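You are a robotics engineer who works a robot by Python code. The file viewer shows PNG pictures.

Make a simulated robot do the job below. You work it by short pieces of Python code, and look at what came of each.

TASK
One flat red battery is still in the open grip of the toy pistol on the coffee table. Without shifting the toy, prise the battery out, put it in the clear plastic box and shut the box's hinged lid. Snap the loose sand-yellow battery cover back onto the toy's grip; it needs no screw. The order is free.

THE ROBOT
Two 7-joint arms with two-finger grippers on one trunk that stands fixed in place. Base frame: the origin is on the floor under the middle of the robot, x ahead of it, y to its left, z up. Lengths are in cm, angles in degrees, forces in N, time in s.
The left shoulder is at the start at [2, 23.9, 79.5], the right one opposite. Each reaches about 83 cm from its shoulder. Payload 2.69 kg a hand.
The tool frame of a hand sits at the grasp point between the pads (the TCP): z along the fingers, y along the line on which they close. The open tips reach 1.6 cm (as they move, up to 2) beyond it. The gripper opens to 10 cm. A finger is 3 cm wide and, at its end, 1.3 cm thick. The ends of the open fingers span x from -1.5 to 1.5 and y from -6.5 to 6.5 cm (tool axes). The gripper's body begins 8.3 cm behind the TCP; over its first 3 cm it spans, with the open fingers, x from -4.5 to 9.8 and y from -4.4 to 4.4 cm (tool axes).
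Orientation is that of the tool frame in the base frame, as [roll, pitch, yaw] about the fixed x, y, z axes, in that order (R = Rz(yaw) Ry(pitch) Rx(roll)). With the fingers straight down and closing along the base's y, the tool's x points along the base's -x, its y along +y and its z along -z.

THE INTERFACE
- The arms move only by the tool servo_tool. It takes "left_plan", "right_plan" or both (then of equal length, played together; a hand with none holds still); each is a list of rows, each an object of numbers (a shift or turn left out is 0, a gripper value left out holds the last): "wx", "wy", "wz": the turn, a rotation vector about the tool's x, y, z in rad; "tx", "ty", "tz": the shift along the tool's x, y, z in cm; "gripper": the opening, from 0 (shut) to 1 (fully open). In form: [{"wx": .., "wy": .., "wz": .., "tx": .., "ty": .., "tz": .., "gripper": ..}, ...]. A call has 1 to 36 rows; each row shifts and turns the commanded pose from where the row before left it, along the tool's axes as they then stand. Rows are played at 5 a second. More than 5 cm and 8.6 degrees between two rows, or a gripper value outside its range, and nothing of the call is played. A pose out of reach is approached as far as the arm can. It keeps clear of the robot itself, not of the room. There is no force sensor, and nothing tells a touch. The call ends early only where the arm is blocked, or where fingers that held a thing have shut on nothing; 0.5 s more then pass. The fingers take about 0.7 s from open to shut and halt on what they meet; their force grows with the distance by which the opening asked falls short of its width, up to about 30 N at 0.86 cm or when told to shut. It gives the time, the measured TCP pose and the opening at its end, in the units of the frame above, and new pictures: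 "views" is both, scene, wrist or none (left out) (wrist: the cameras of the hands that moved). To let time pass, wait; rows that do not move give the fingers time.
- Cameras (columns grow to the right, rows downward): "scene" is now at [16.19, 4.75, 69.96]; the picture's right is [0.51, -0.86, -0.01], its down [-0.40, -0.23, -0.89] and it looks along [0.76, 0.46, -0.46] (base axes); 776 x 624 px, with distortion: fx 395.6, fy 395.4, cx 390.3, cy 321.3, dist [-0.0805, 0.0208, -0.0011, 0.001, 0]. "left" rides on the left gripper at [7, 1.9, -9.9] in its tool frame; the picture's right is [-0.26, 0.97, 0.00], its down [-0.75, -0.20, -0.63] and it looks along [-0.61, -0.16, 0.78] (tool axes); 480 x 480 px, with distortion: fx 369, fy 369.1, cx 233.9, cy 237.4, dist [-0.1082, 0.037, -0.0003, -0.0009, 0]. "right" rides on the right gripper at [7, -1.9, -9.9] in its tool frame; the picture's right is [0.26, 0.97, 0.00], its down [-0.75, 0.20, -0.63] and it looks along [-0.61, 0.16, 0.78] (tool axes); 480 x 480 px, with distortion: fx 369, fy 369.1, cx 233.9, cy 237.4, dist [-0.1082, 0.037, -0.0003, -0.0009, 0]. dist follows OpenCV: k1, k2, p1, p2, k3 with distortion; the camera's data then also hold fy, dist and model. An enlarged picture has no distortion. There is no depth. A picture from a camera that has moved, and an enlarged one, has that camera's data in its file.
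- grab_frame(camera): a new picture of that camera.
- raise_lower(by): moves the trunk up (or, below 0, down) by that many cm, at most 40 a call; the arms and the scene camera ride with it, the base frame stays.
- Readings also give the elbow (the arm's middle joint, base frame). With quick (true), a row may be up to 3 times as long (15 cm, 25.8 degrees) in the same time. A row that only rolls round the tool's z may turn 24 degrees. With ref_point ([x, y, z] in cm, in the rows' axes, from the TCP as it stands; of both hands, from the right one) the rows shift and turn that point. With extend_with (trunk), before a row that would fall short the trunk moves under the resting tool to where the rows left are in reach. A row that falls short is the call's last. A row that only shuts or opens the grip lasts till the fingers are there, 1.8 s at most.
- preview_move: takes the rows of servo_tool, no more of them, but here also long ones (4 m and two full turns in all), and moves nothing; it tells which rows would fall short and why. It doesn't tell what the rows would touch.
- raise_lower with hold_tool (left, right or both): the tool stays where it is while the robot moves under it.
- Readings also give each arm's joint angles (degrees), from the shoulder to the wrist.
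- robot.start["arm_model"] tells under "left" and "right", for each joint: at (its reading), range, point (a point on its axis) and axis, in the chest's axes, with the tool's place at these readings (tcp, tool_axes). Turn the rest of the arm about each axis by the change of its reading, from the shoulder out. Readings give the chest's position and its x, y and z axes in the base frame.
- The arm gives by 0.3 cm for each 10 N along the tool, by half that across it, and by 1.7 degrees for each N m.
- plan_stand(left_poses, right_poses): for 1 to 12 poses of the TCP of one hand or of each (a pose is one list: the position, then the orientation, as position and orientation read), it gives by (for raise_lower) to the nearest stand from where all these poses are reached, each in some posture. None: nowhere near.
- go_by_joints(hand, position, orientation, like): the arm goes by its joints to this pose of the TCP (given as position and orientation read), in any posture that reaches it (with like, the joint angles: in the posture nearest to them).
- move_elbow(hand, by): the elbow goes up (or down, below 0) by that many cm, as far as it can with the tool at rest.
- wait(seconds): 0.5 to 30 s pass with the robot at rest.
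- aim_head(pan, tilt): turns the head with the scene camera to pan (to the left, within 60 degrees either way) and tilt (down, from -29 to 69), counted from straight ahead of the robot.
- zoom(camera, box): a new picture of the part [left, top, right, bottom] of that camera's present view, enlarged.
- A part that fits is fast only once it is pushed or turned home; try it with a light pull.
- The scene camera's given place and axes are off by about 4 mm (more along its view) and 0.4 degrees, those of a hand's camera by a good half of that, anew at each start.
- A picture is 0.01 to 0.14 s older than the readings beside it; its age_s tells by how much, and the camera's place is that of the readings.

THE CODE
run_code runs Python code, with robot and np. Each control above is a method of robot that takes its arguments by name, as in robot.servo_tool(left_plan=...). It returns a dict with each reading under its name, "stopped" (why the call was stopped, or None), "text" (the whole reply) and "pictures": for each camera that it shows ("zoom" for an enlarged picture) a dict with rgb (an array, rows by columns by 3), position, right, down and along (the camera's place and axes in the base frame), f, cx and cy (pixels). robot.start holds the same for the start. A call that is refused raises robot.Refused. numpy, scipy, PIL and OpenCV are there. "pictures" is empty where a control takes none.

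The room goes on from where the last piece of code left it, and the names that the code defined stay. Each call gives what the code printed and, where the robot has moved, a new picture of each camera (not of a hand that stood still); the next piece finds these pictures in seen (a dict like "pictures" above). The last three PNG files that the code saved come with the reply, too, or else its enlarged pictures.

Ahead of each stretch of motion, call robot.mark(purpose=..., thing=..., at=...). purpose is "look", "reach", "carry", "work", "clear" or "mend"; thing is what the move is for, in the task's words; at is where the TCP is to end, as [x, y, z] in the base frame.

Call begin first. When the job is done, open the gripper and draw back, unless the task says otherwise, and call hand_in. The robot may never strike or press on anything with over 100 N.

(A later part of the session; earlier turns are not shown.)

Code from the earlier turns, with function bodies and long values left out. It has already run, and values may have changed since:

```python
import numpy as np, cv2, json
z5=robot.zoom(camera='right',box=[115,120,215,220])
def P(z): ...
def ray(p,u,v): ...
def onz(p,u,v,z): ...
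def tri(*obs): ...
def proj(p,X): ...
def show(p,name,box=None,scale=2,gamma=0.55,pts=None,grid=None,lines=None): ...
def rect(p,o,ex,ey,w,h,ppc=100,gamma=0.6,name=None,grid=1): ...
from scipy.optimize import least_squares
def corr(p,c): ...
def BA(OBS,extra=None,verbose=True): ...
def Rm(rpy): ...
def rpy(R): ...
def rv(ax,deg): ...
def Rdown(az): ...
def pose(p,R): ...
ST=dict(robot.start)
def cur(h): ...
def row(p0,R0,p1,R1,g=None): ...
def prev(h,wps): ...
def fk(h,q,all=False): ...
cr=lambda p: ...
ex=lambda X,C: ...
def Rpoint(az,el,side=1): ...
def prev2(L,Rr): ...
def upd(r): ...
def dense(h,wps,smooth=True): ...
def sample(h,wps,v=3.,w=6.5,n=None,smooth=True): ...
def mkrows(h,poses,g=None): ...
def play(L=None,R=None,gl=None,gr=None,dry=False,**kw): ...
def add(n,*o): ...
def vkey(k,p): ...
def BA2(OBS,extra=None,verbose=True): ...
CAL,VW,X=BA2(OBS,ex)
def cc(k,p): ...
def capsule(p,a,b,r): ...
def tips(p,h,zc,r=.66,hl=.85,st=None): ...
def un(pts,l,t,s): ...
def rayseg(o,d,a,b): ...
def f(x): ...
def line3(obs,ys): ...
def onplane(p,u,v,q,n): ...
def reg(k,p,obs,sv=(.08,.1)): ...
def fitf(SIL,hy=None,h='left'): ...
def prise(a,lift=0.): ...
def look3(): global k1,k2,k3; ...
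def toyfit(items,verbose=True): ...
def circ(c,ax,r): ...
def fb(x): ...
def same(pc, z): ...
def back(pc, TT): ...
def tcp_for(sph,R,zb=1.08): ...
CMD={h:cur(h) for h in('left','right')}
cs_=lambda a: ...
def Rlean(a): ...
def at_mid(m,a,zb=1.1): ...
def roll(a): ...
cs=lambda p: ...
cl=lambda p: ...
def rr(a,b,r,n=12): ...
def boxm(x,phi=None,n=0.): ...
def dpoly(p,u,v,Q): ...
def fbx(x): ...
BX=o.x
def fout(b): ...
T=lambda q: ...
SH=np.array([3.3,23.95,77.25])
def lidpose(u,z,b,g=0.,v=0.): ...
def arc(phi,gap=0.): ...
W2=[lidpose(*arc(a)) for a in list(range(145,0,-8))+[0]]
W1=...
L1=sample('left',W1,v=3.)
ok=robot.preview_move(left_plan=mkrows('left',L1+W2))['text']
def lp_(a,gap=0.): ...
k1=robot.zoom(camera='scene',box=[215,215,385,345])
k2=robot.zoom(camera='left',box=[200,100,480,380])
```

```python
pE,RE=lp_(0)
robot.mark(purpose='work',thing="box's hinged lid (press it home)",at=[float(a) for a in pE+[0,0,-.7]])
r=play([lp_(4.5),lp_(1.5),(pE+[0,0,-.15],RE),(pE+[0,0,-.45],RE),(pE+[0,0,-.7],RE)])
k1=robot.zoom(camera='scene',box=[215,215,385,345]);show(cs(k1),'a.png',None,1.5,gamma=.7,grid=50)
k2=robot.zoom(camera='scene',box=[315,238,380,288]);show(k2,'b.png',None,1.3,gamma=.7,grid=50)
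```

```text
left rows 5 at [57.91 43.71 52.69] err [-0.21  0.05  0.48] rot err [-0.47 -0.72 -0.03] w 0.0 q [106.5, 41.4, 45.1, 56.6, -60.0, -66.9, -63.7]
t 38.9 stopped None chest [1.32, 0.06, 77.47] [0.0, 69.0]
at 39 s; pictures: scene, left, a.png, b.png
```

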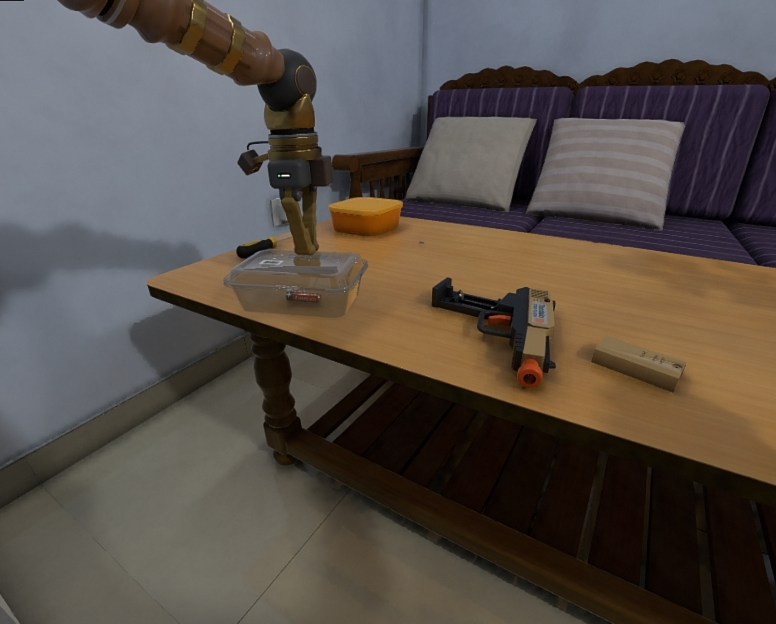

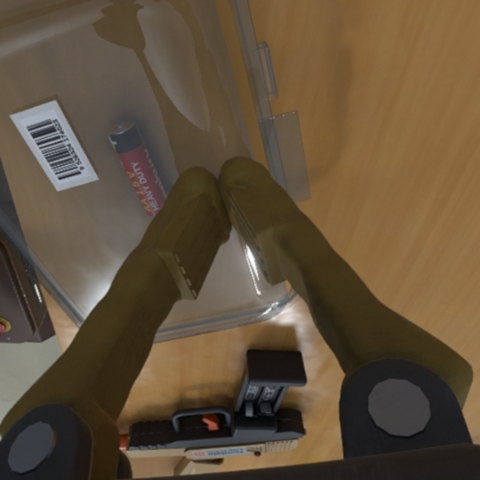

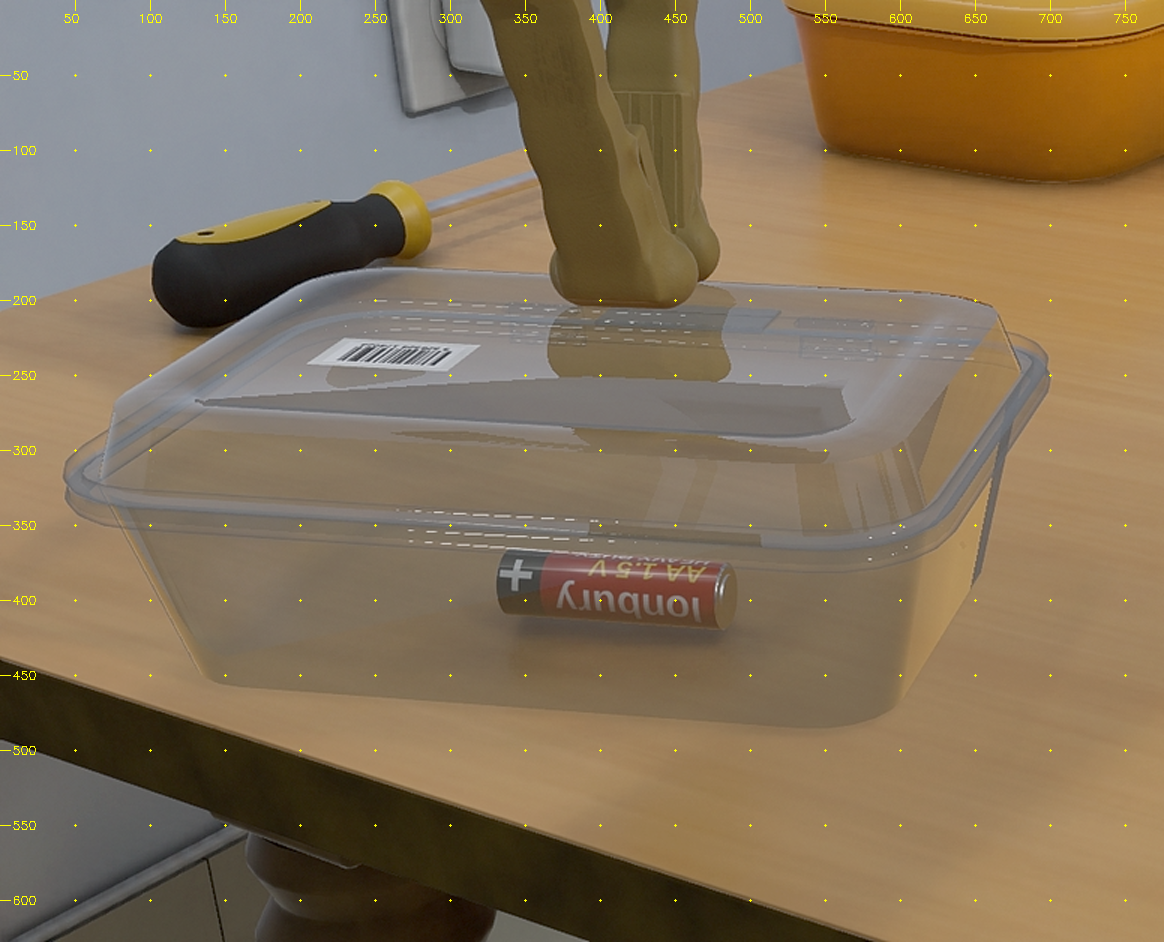

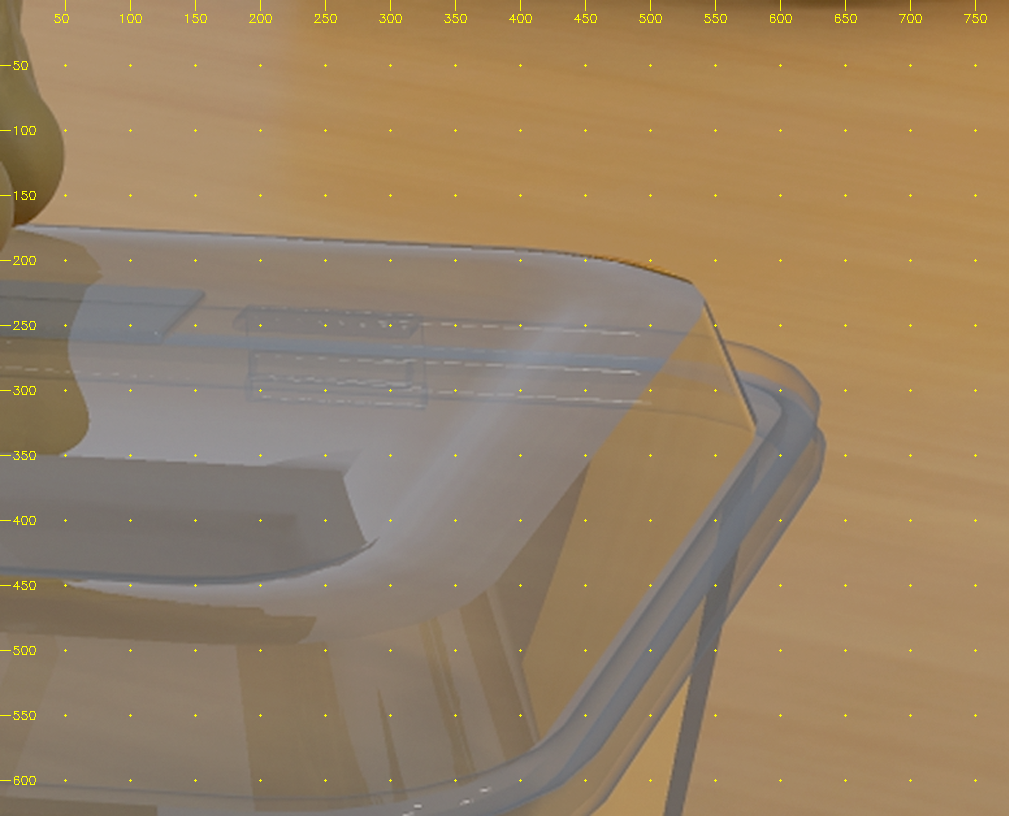

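```python
c1=robot.zoom(camera='right',box=[245,0,345,75]);c2=robot.zoom(camera='scene',box=[580,320,700,405])
show(c1,'a.png',None,2,grid=50);show(c2,'b.png',None,1.5,grid=50)
ca=X['c_bl']-X['c_br'];ca[2]=0;CL=np.linalg.norm(ca);ca/=CL;cu=np.array([ca[1],-ca[0],0]);hw=(X['c_hole']-X['c_br'])@cu
CC=(X['c_bl']+X['c_br'])/2+cu*2.12;AZC=np.degrees(np.arctan2(ca[1],ca[0]));print(CL,hw,CC,AZC)
for g in(0,2,4):
  for b in(.7,0,-.7):
    RC=rv([0,1,0],b)@Rdown(AZC)@rv([0,1,0],-g);pC=np.array([CC[0]+.3,CC[1],44.96+1.1+.1])-RC@[0,0,1.25]
    L=sample('left',[(CMD['left'][0]+[0,0,3.5],RE),([57,20,57],Rdown(93)),(pC+[-.3,1,5],RC),(pC,RC)])
    print(g,b,end=' ');play(L,dry=True)
```

```text
8.108519846605796 2.142343436234274 [58.61 -0.51 44.96] 76.08420468649409
0 0.7 PREVIEW 20 every row is in reach
0 0 PREVIEW 20 every row is in reach
0 -0.7 PREVIEW 20 every row is in reach
2 0.7 PREVIEW 20 every row is in reach
2 0 PREVIEW 20 every row is in reach
2 -0.7 PREVIEW 20 every row is in reach
4 0.7 PREVIEW 20 every row is in reach
4 0 PREVIEW 20 every row is in reach
4 -0.7 PREVIEW 20 every row is in reach
at 39 s; pictures: scene, a.png, b.png
```

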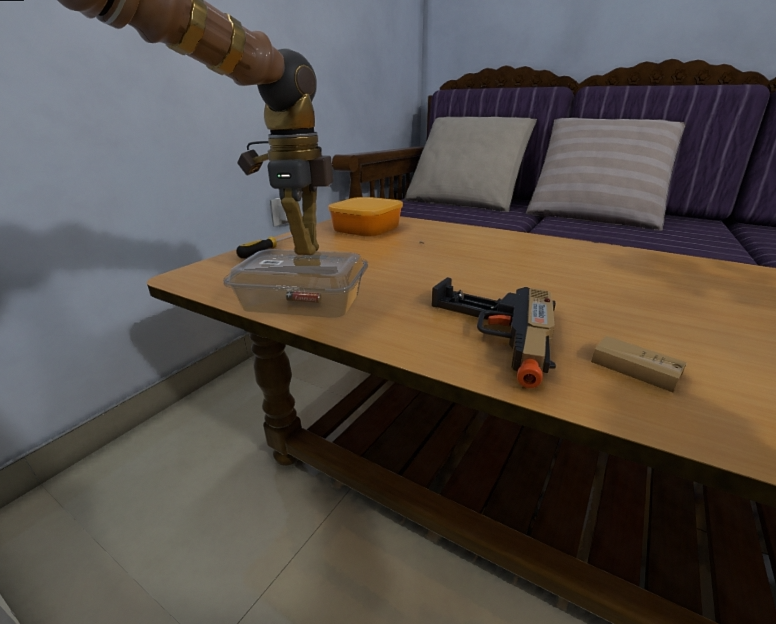

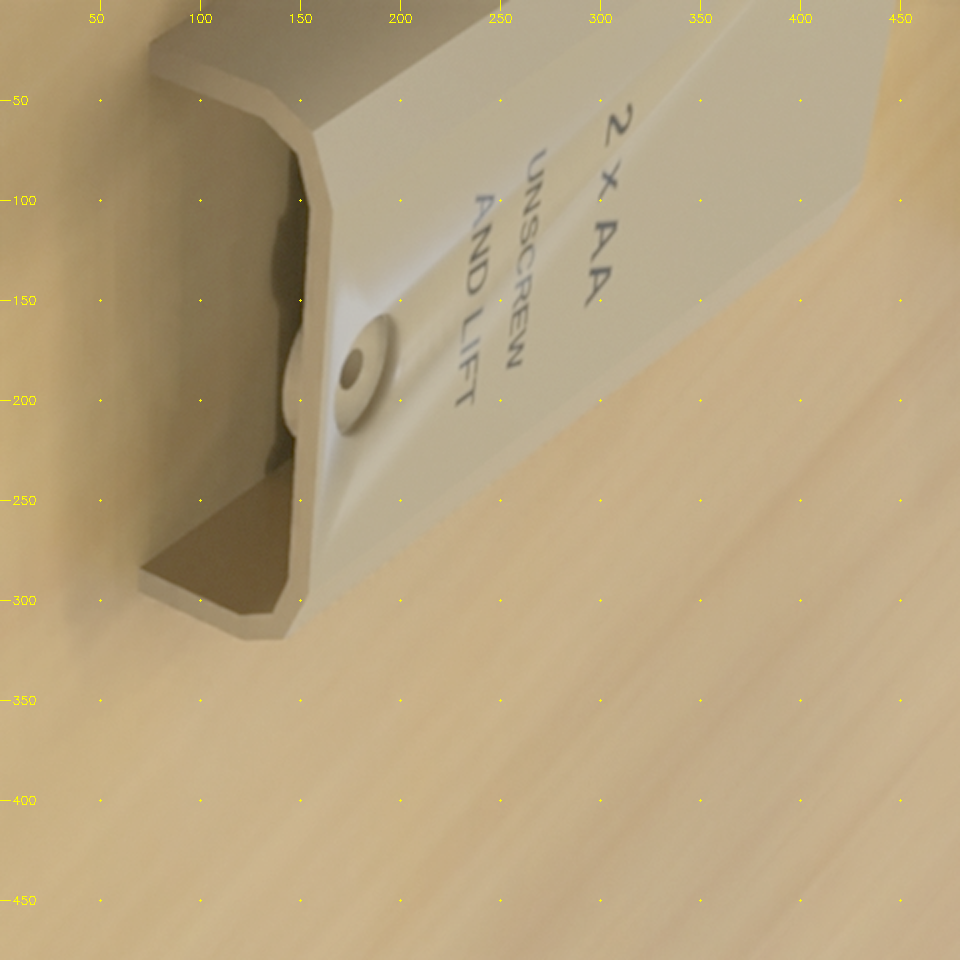

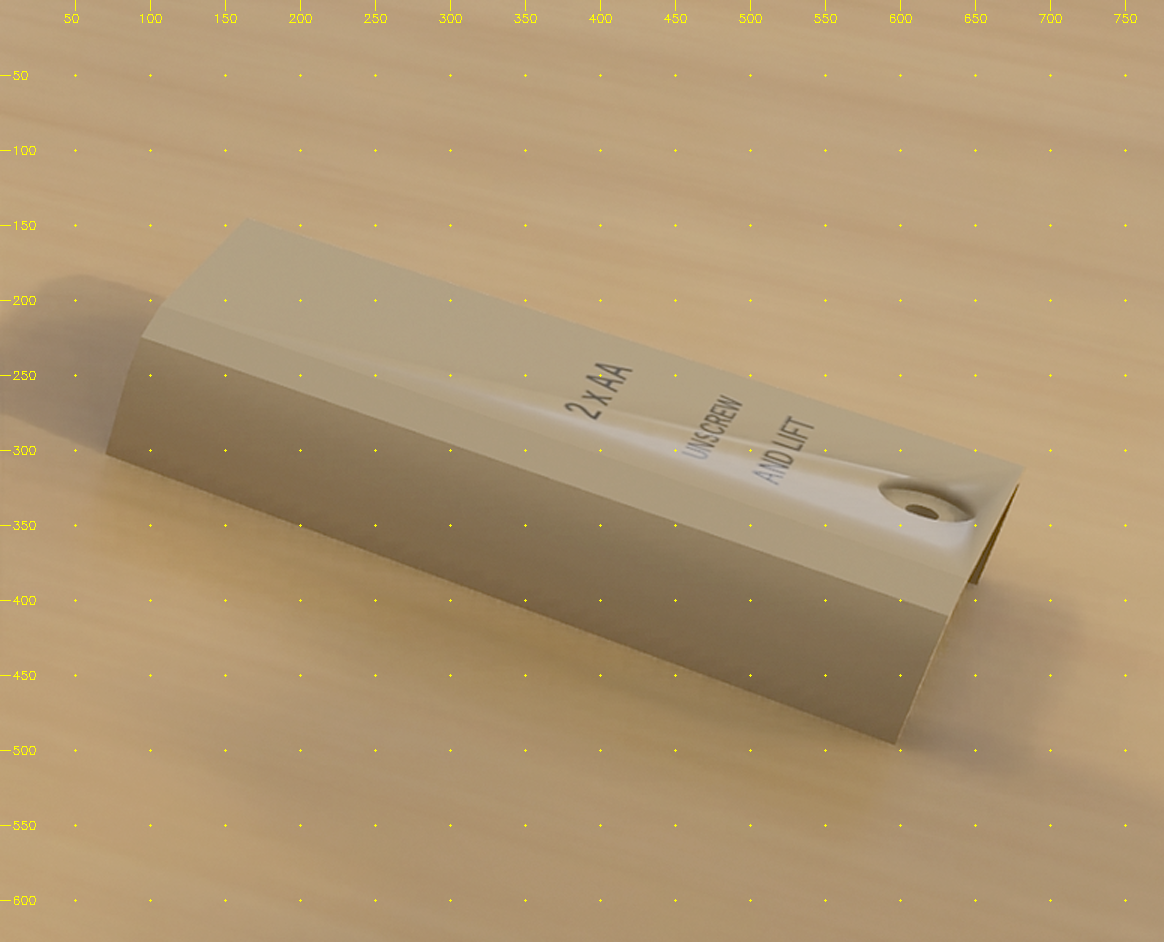

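```python
RC=rv([0,1,0],.5)@rv([1,0,0],.3)@Rdown(AZC);pC=np.array([CC[0]+.3,CC[1],44.96+.95+.12])-RC@[0,0,1.25]
robot.mark(purpose='reach',thing='sand-yellow battery cover',at=[float(a) for a in pC])
L=sample('left',[(CMD['left'][0]+[0,-.4,2.6],RE),([58.6,37,57],Rdown(104)),([59,22,57],Rdown(92))])
r=play(L,gl={3:.6})
k1=robot.zoom(camera='scene',box=[215,215,385,345]);show(k1,'a.png',None,1.5,gamma=.7,grid=50)
k2=robot.zoom(camera='scene',box=[315,238,380,288]);show(k2,'b.png',None,1.3,gamma=.7,grid=50)
t1=robot.zoom(camera='left',box=[200,20,400,220]);show(t1,'c.png',None,2,grid=50)
```

```text
left rows 11 at [58.77 22.16 56.87] err [-0.23  0.16 -0.13] rot err [-0.19 -0.41  0.2 ] w 6.02 q [110.5, 23.4, 50.5, 65.6, -59.2, -70.6, -57.2]
t 41.7 stopped None chest [1.43, 0.11, 77.3] [0.0, 69.0]
at 42 s; pictures: scene, left, a.png, b.png, c.png
```

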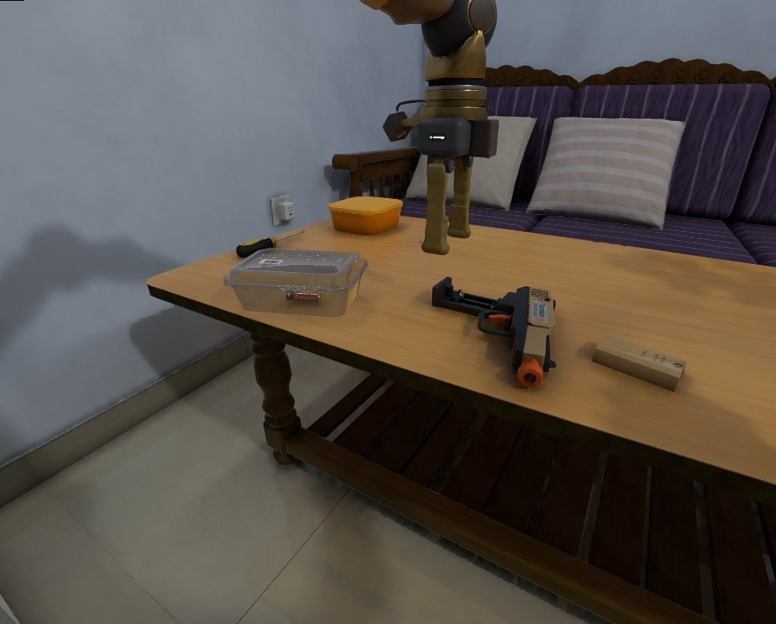

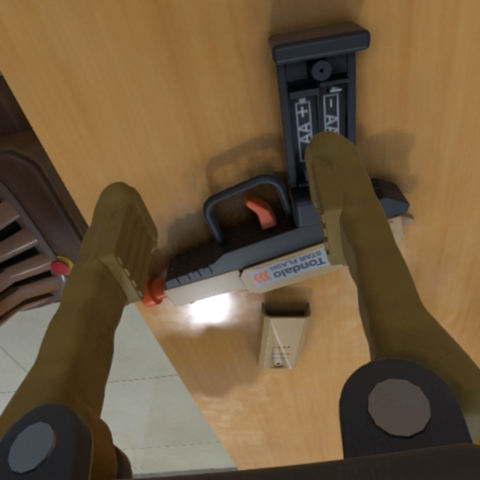

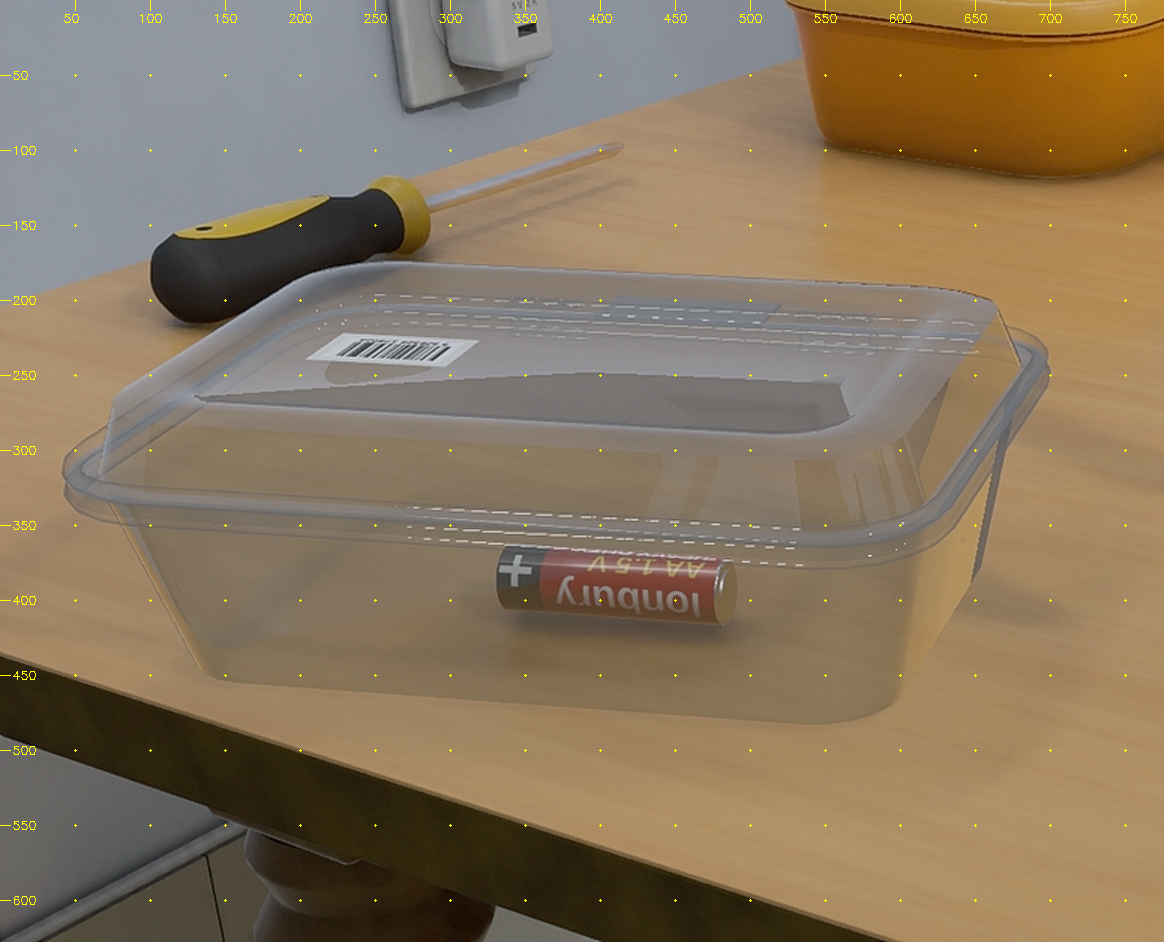

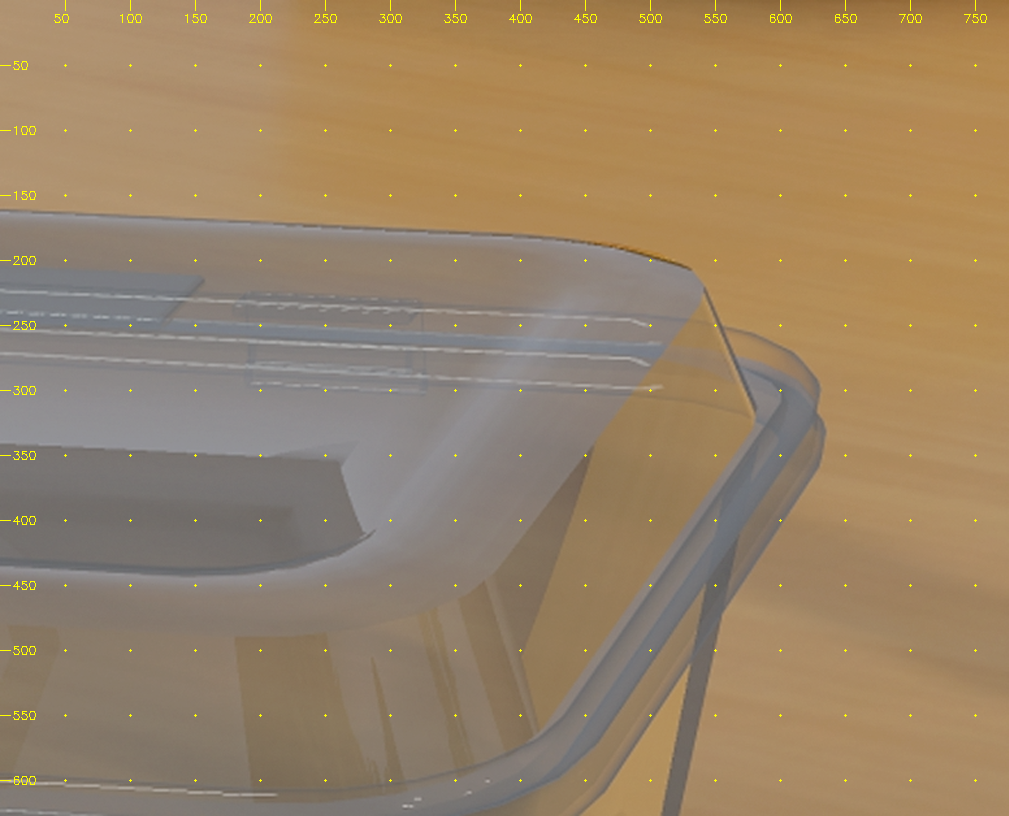

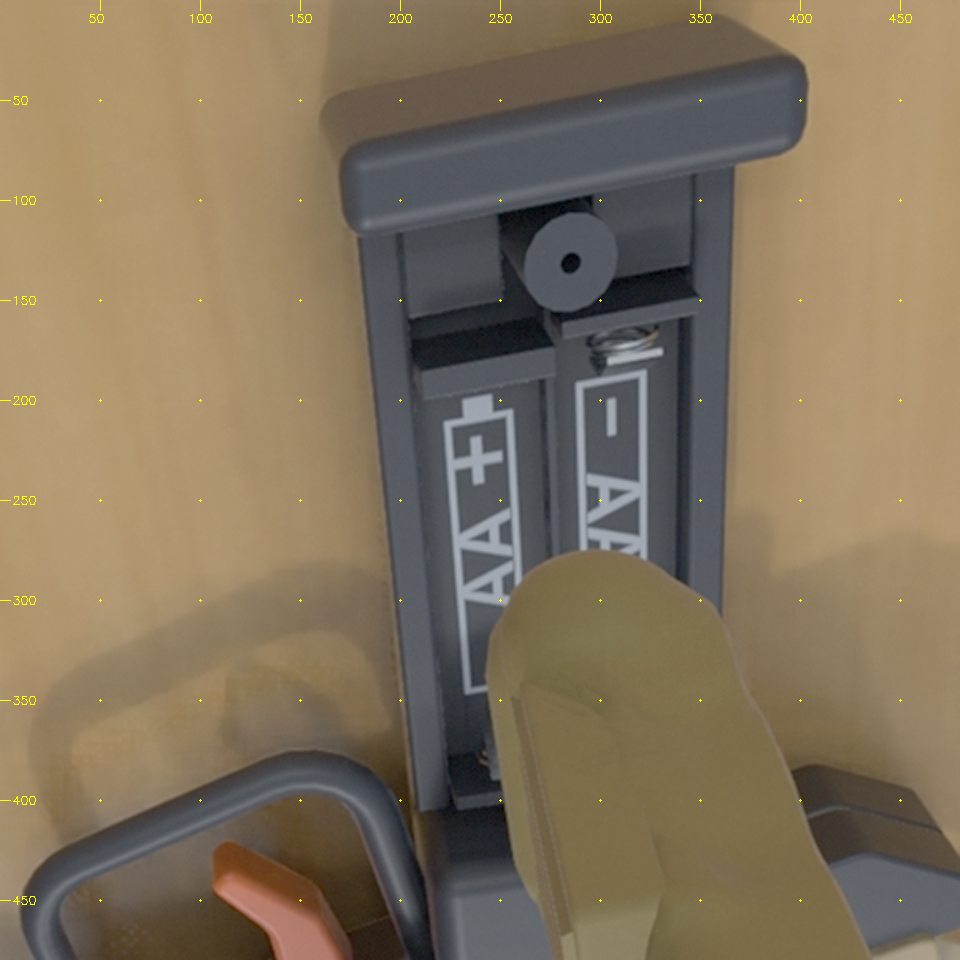

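```python
t2=robot.zoom(camera='left',box=[230,235,350,380]);t3=robot.zoom(camera='scene',box=[425,270,515,330]);t4=robot.zoom(camera='scene',box=[490,275,570,340])
L=sample('left',[(pC+[0,4,6.5],RC),(pC+[0,.2,2.8],RC),(pC+[0,0,.8],RC)])
r=play(L)
k1=robot.zoom(camera='scene',box=[580,310,700,400]);show(k1,'a.png',None,1.5,grid=50)
k2=robot.zoom(camera='left',box=[90,50,390,350]);show(k2,'b.png',None,2,grid=50)
show(t2,'c.png',None,2,grid=50)
```

```text
left rows 11 at [58.58 -0.57 48.22] err [-0.34 -0.05  0.14] rot err [-0.25 -0.31  0.12] w 6.02 q [92.4, -11.2, 53.0, 32.8, -56.6, -72.3, -65.6]
t 44.4 stopped None chest [1.43, 0.1, 77.28] [0.0, 69.0]
at 44 s; pictures: scene, left, a.png, b.png, c.png
```

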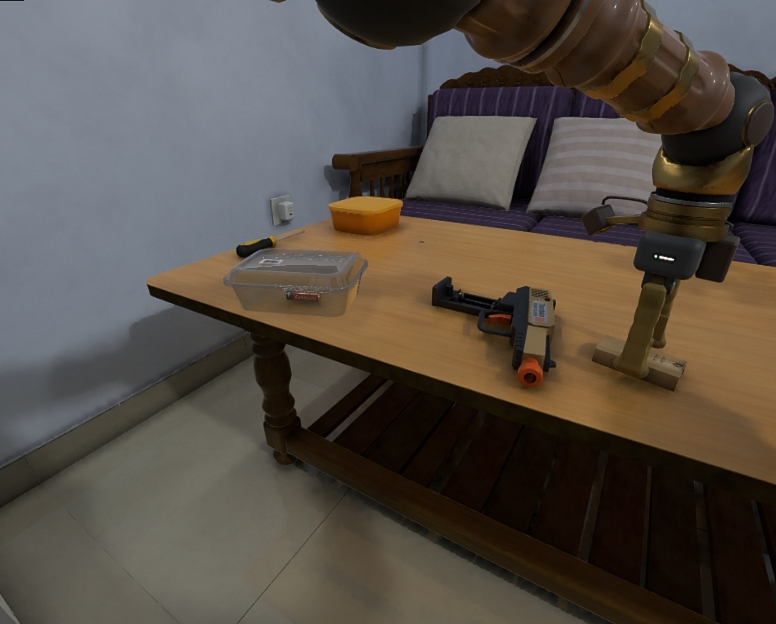

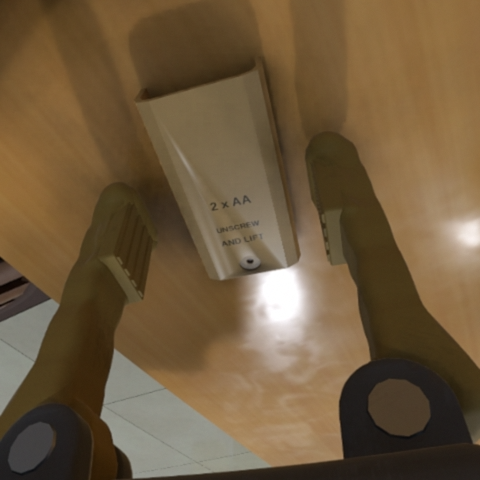

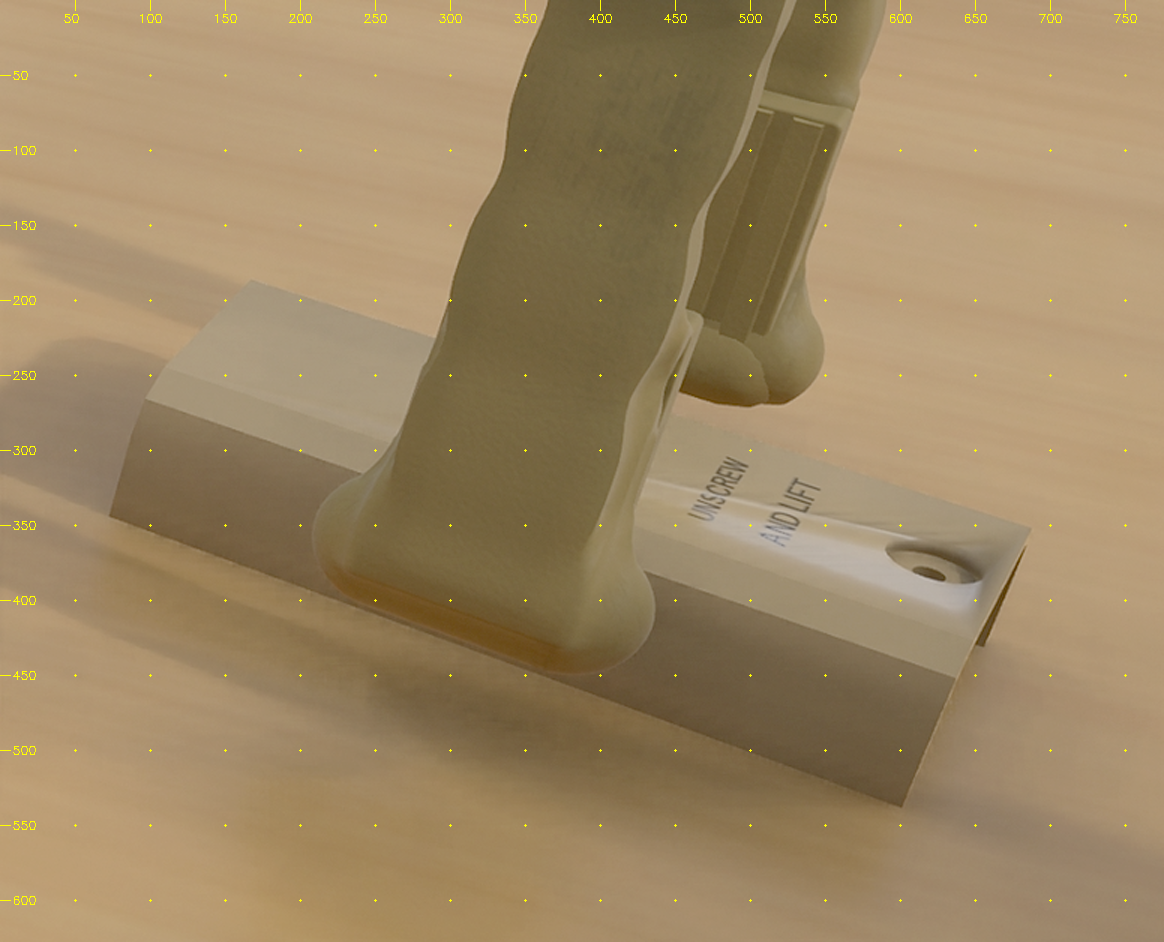

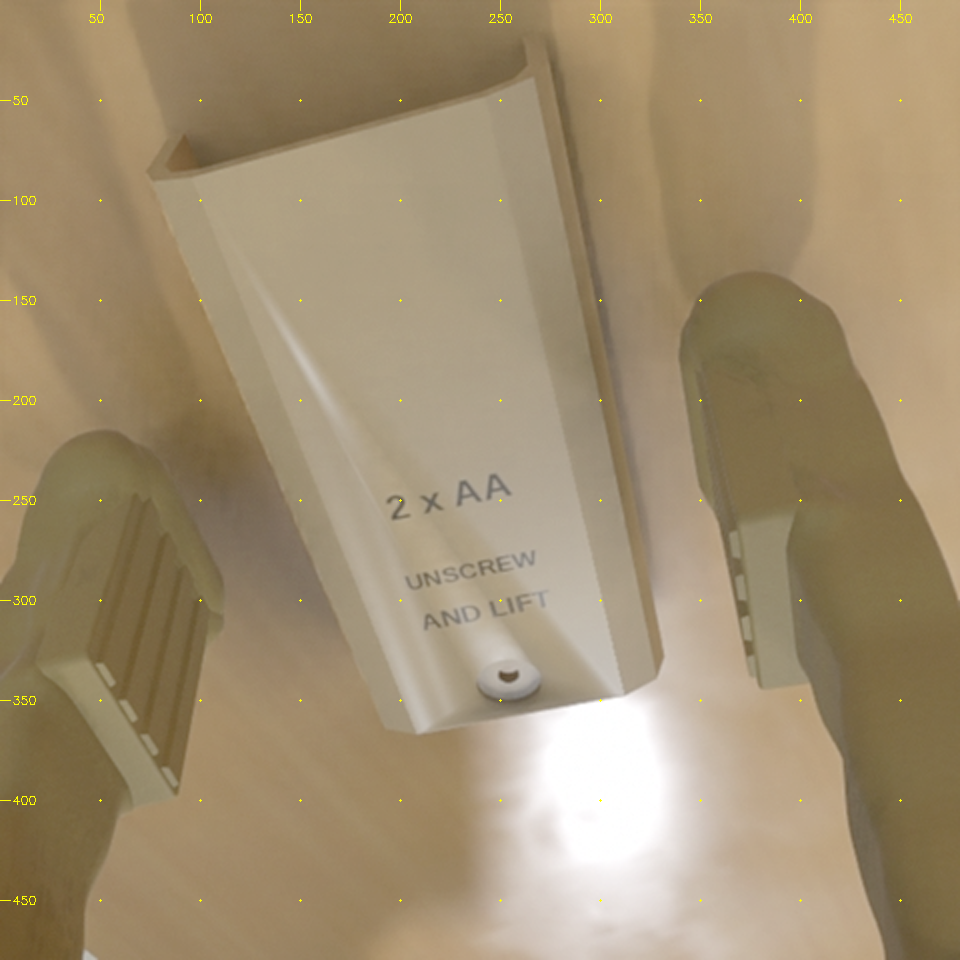

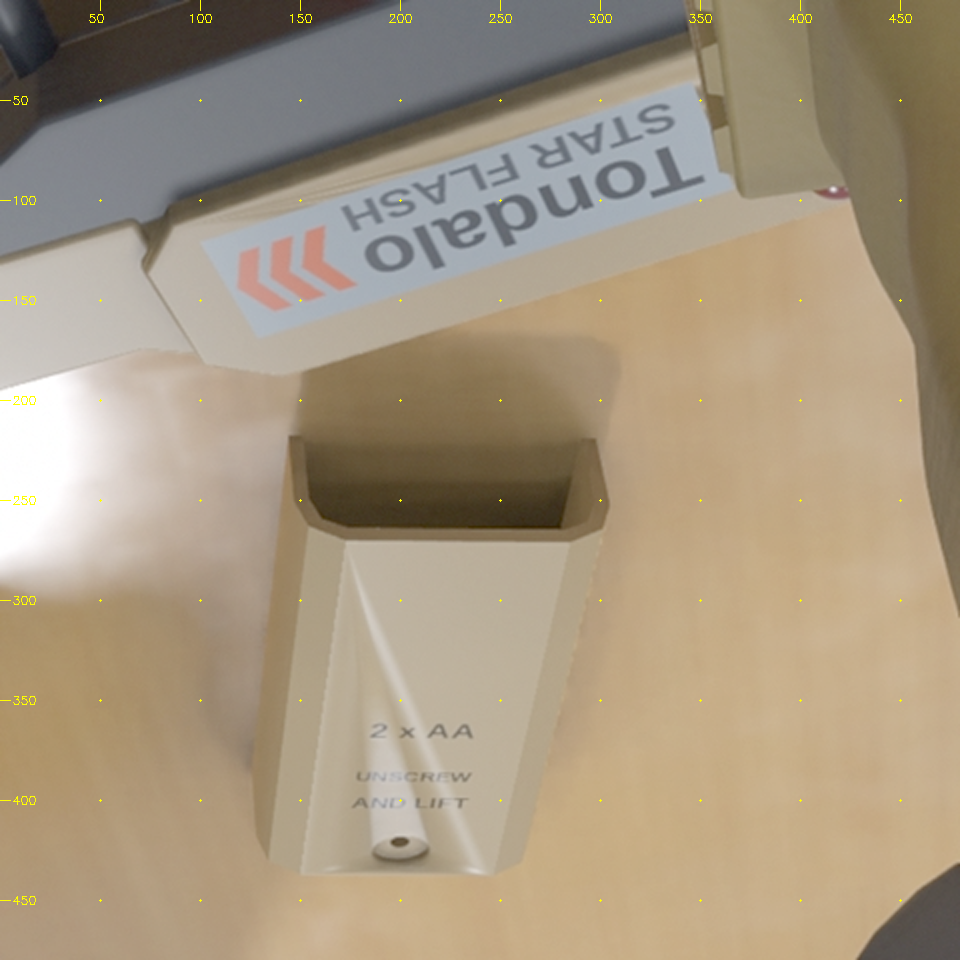

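```python
def cpts(s):
    L,W,w1,h1_,w2,h2_,ah,hh=s;d={'hole':[ah,0,hh]}
    for e,se in(('n',-1),('h',1)):
        for sd,sb in(('m',-1),('p',1)):
            d['b'+sd+e]=[se*L/2,sb*W,0];d['s'+sd+e]=[se*L/2,sb*w1,h1_];d['t'+sd+e]=[se*L/2,sb*w2,h2_]
    return {k:np.array(v) for k,v in d.items()}
def U(d,s,l=0,t=0): return {k:un([v],l,t,s)[0] for k,v in d.items()}
CO=[('s',k1,U({'bmn':(109,517),'bmh':(902,807),'smn':(145,399),'smh':(955,679),'tpn':(252,280),'tph':(1031,529),'hole':(929,573),'tmn':(167,366)},1.5)),
('l',k2,U({'smn':(154,181),'tmn':(195,177),'tpn':(488,99),'spn':(535,77),'smh':(388,729),'tmh':(419,735),'tph':(624,695),'sph':(656,678),'hole':(508,676)},2)),
('l',t2,U({'bmn':(289,435),'bpn':(595,439),'tmn':(347,541),'tpn':(569,543),'smn':(309,526),'spn':(603,528),'tmh':(301,874),'tph':(493,876),'hole':(399.5,842)},2)),
('r',c1,U({'bmh':(149,44),'smh':(314,134),'tmh':(333,205),'tph':(308,590),'sph':(284,639),'bph':(139,592),'hole':(351,369)},2)),
('r',z5,{'hole':(107,195),'bmn':(420,227),'bmh':(127,86),'smn':(413,261),'smh':(111,119)})]
def f(x):
    D=cpts(x[4:12]);R=rv([0,0,1],x[3]);out=[]
    for i,(k,p,obs) in enumerate(CO):
        v=x[12+6*i:18+6*i];q=corr(p,CAL[k]+v);out.append(v/np.array([.1]*3+[.12]*3))
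        out+=[(proj(q,x[:3]+R@D[n])[0]-uv) for n,uv in obs.items()]
    return np.concatenate(out)
o=least_squares(f,np.r_[CC,256,8.1,2.1,1.95,1.55,1.45,1.85,3.45,1.6,np.zeros(30)]);print(o.x[:4],o.x[4:12],o.x[12:].reshape(-1,6),o.cost,np.abs(o.fun).max())
CS=o.x[4:12].copy();CP=cpts(CS);CPOS=o.x[:4].copy()
ps=corr(k1,CAL['s']+o.x[12:18]);pl=corr(k2,CAL['l']+o.x[18:24])
SIL=[(ps,-1,un([(312,535),(322,572),(360,606),(450,638),(560,674),(620,662),(655,608)],0,0,1.5)),
(ps,1,un([(825,350),(810,388),(770,404)],0,0,1.5)),
(pl,-1,un([(105,429),(62,447),(145,447),(175,488),(200,535),(222,590)],0,0,2)),
(pl,1,un([(755,271),(715,282),(690,312),(679,355),(688,420),(699,485)],0,0,2))]
off=fitf(SIL);t0,R0=cur('left');m=t0+R0@off;print('cover centre in tool axes from mid',R0.T@(CPOS[:3]-m),'tilt',R0[:,2],ST['left_orientation'])
```

```text
[ 58.66  -0.58  45.01 256.04] [8.1  2.14 1.97 1.58 1.49 1.81 3.43 1.64] [[ 0.03 -0.04 -0.03  0.01  0.07 -0.04]
 [-0.03 -0.05  0.02  0.02  0.02 -0.01]
 [-0.03  0.03 -0.04 -0.04 -0.03  0.01]
 [-0.05 -0.03  0.01  0.08 -0.07  0.04]
 [-0.02  0.03  0.01 -0.04 -0.03 -0.01]] 14.615693357748045 2.538246397399462
offset [ 0.04 -0.04  1.24] mid [58.54 -0.52 46.98] [-0.04 -0.01  0.03  0.02  0.   -0.01 -0.01 -0.04  0.   -0.03  0.02 -0.04 -0.02  0.    0.02 -0.03 -0.    0.01 -0.02 -0.    0.01 -0.  ]
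cover centre in tool axes from mid [-0.03  0.14  1.97] tilt [-0.  0. -1.] [-179.8, 0.0, 76.2]
at 44 s; pictures: none, as the robot has not moved
```

```python
p0=CMD['left'][0].copy();d=R0@np.array([-.03,.13,1.0])
L=[(p0+d*.45,RC),(p0+d*.85,RC),(p0+d,RC),(p0+d,RC)]
r=play(L,gl={3:.34})
k1=robot.zoom(camera='scene',box=[580,310,700,400]);show(k1,'a.png',None,1.5,grid=50)
k2=robot.zoom(camera='left',box=[90,50,390,350]);show(k2,'b.png',None,2.5,grid=50)
```

```text
left rows 4 at [58.83 -0.59 47.28] err [-0.2  -0.01  0.2 ] rot err [-0.03 -0.26  0.12] w 4.31 q [90.4, -12.6, 52.5, 29.0, -56.6, -72.9, -67.3]
t 47.0 stopped None chest [1.43, 0.1, 77.28] [0.0, 69.0]
at 47 s; pictures: scene, left, a.png, b.png
```

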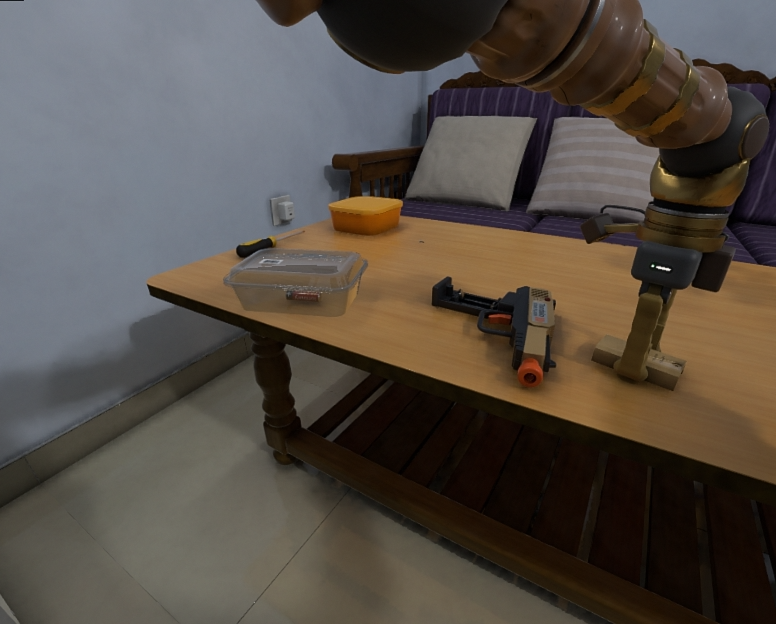

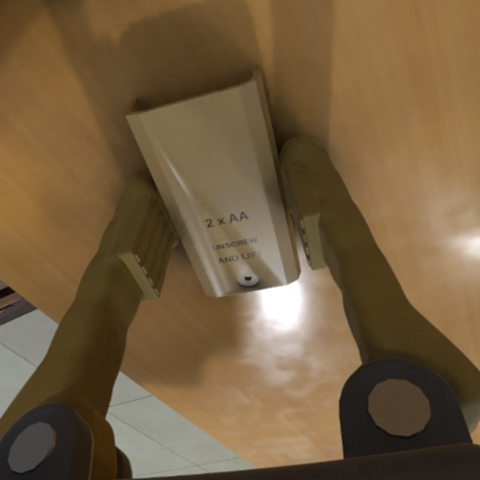

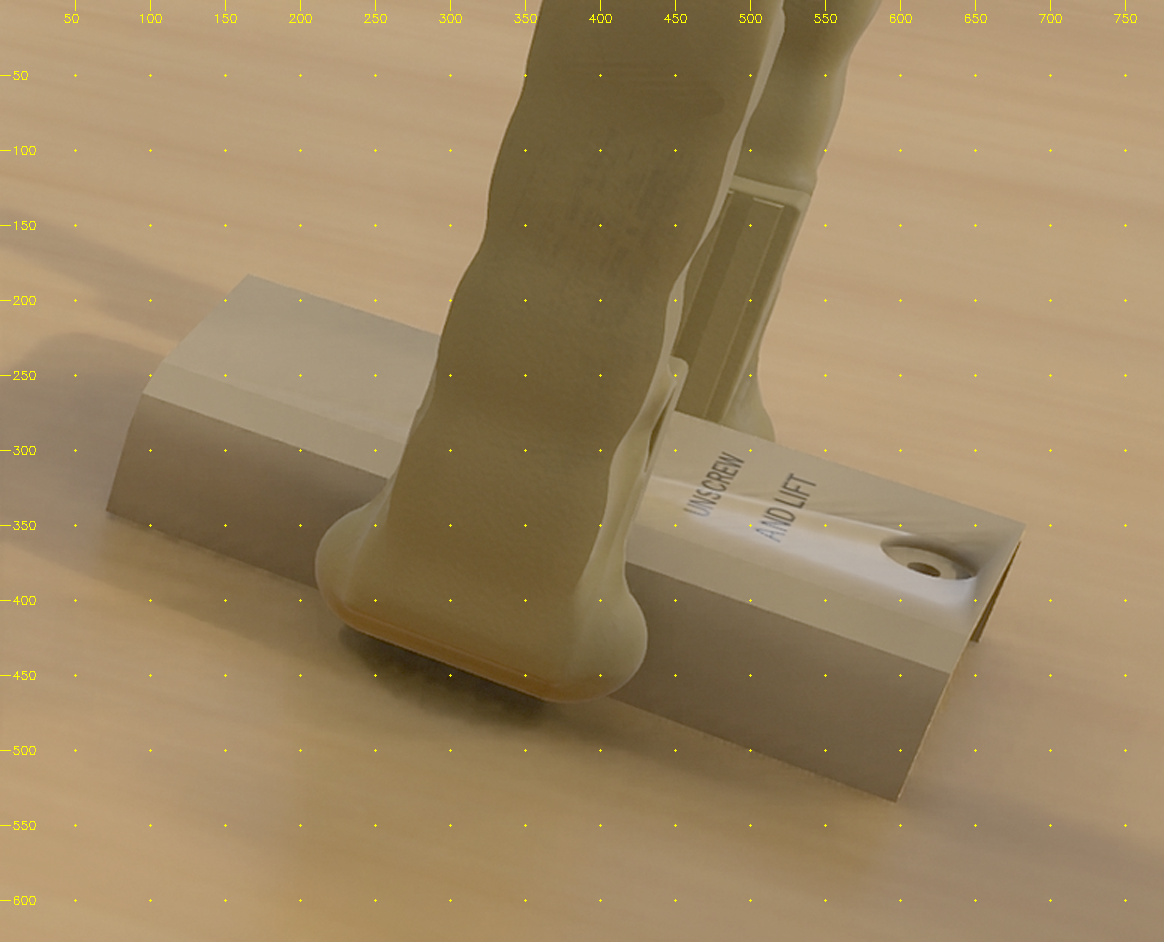

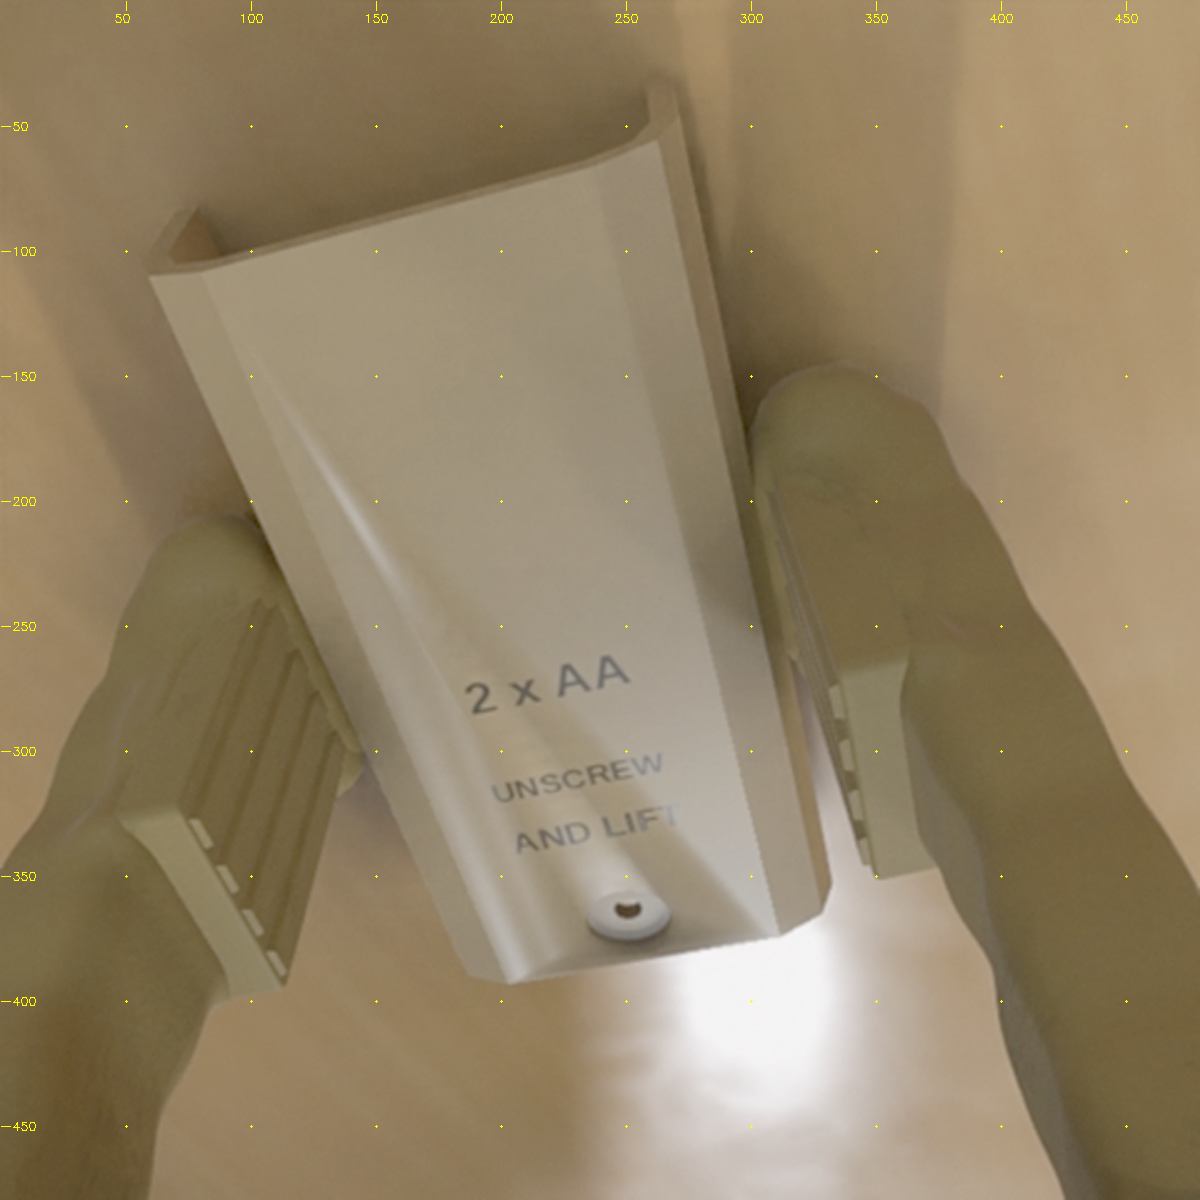

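```python
kG=k2;TG=cur('left')
TT,(p1_,p2_)=toyfit([('l',t1,{'boss':(285.3,131.3),'pw_no':(210,186),'pw_ni':(211,198.5),'pw_fo':(277,175),'pw_fi':(277,188)}),('l',t2,{'lab_nl':(100,120.5),'lab_nr':(129.5,168.5),'lab_fl':(347,42)})])
A=onz(p1_,178.5,119,46.14);B=onz(p1_,207.5,404.5,46.14);A2=onz(p1_,367,84,46.14);B2=onz(p1_,360.5,300,46.14);print(A,B,A2,B2,TT(X['boss']),TT([61.6,24.31,46.14]))
AZS=np.degrees(np.arctan2(*(A-B)[1::-1]));print(AZS,np.degrees(np.arctan2(*(A2-B2)[1::-1])))
aS=np.array([np.cos(np.radians(AZS)),np.sin(np.radians(AZS)),0]);SEAT=TT(X['boss'])-3.43*aS;SEAT[2]=46.15;print('seat',SEAT,'gap',(TT([61.6,24.31,46.14])-B)@aS)
RS=rv([0,1,0],.3)@Rdown(AZS+180);pS=SEAT+[.15,0,2.27]
ws=[(pC+[-.4,.4,3.2],RC),([57.6,3,53.5],Rdown(100)),([58.6,10,54.6],Rdown(170)),([61.3,17,54],Rdown(240)),(pS+[-.1,-.1,3.3],RS)]
L=sample('left',ws,v=2.5,w=8.2)
play(L+[(pS+[0,0,1.5],RS),(pS,RS),(pS+[0,0,-.6],RS)],dry=True)
show(t3,'a.png',None,1.6,grid=50)
```

```text
toy [ 0.11 -0.26 -1.31] [[ 0.06  0.01 -0.01  0.    0.04  0.01]
 [-0.07  0.01 -0.02 -0.02 -0.05 -0.02]] cost 4.141271845383981
[61.84 23.77 46.14] [61.55 16.01 46.14] [66.1  23.57 46.14] [65.91 18.3  46.14] [63.97 23.38 47.59] [61.9  24.08 46.14]
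87.90547008089476 87.88771944641225
seat [63.84 19.95 46.15] gap 8.077143613927683
PREVIEW 30 every row is in reach
at 47 s; pictures: scene, a.png
```

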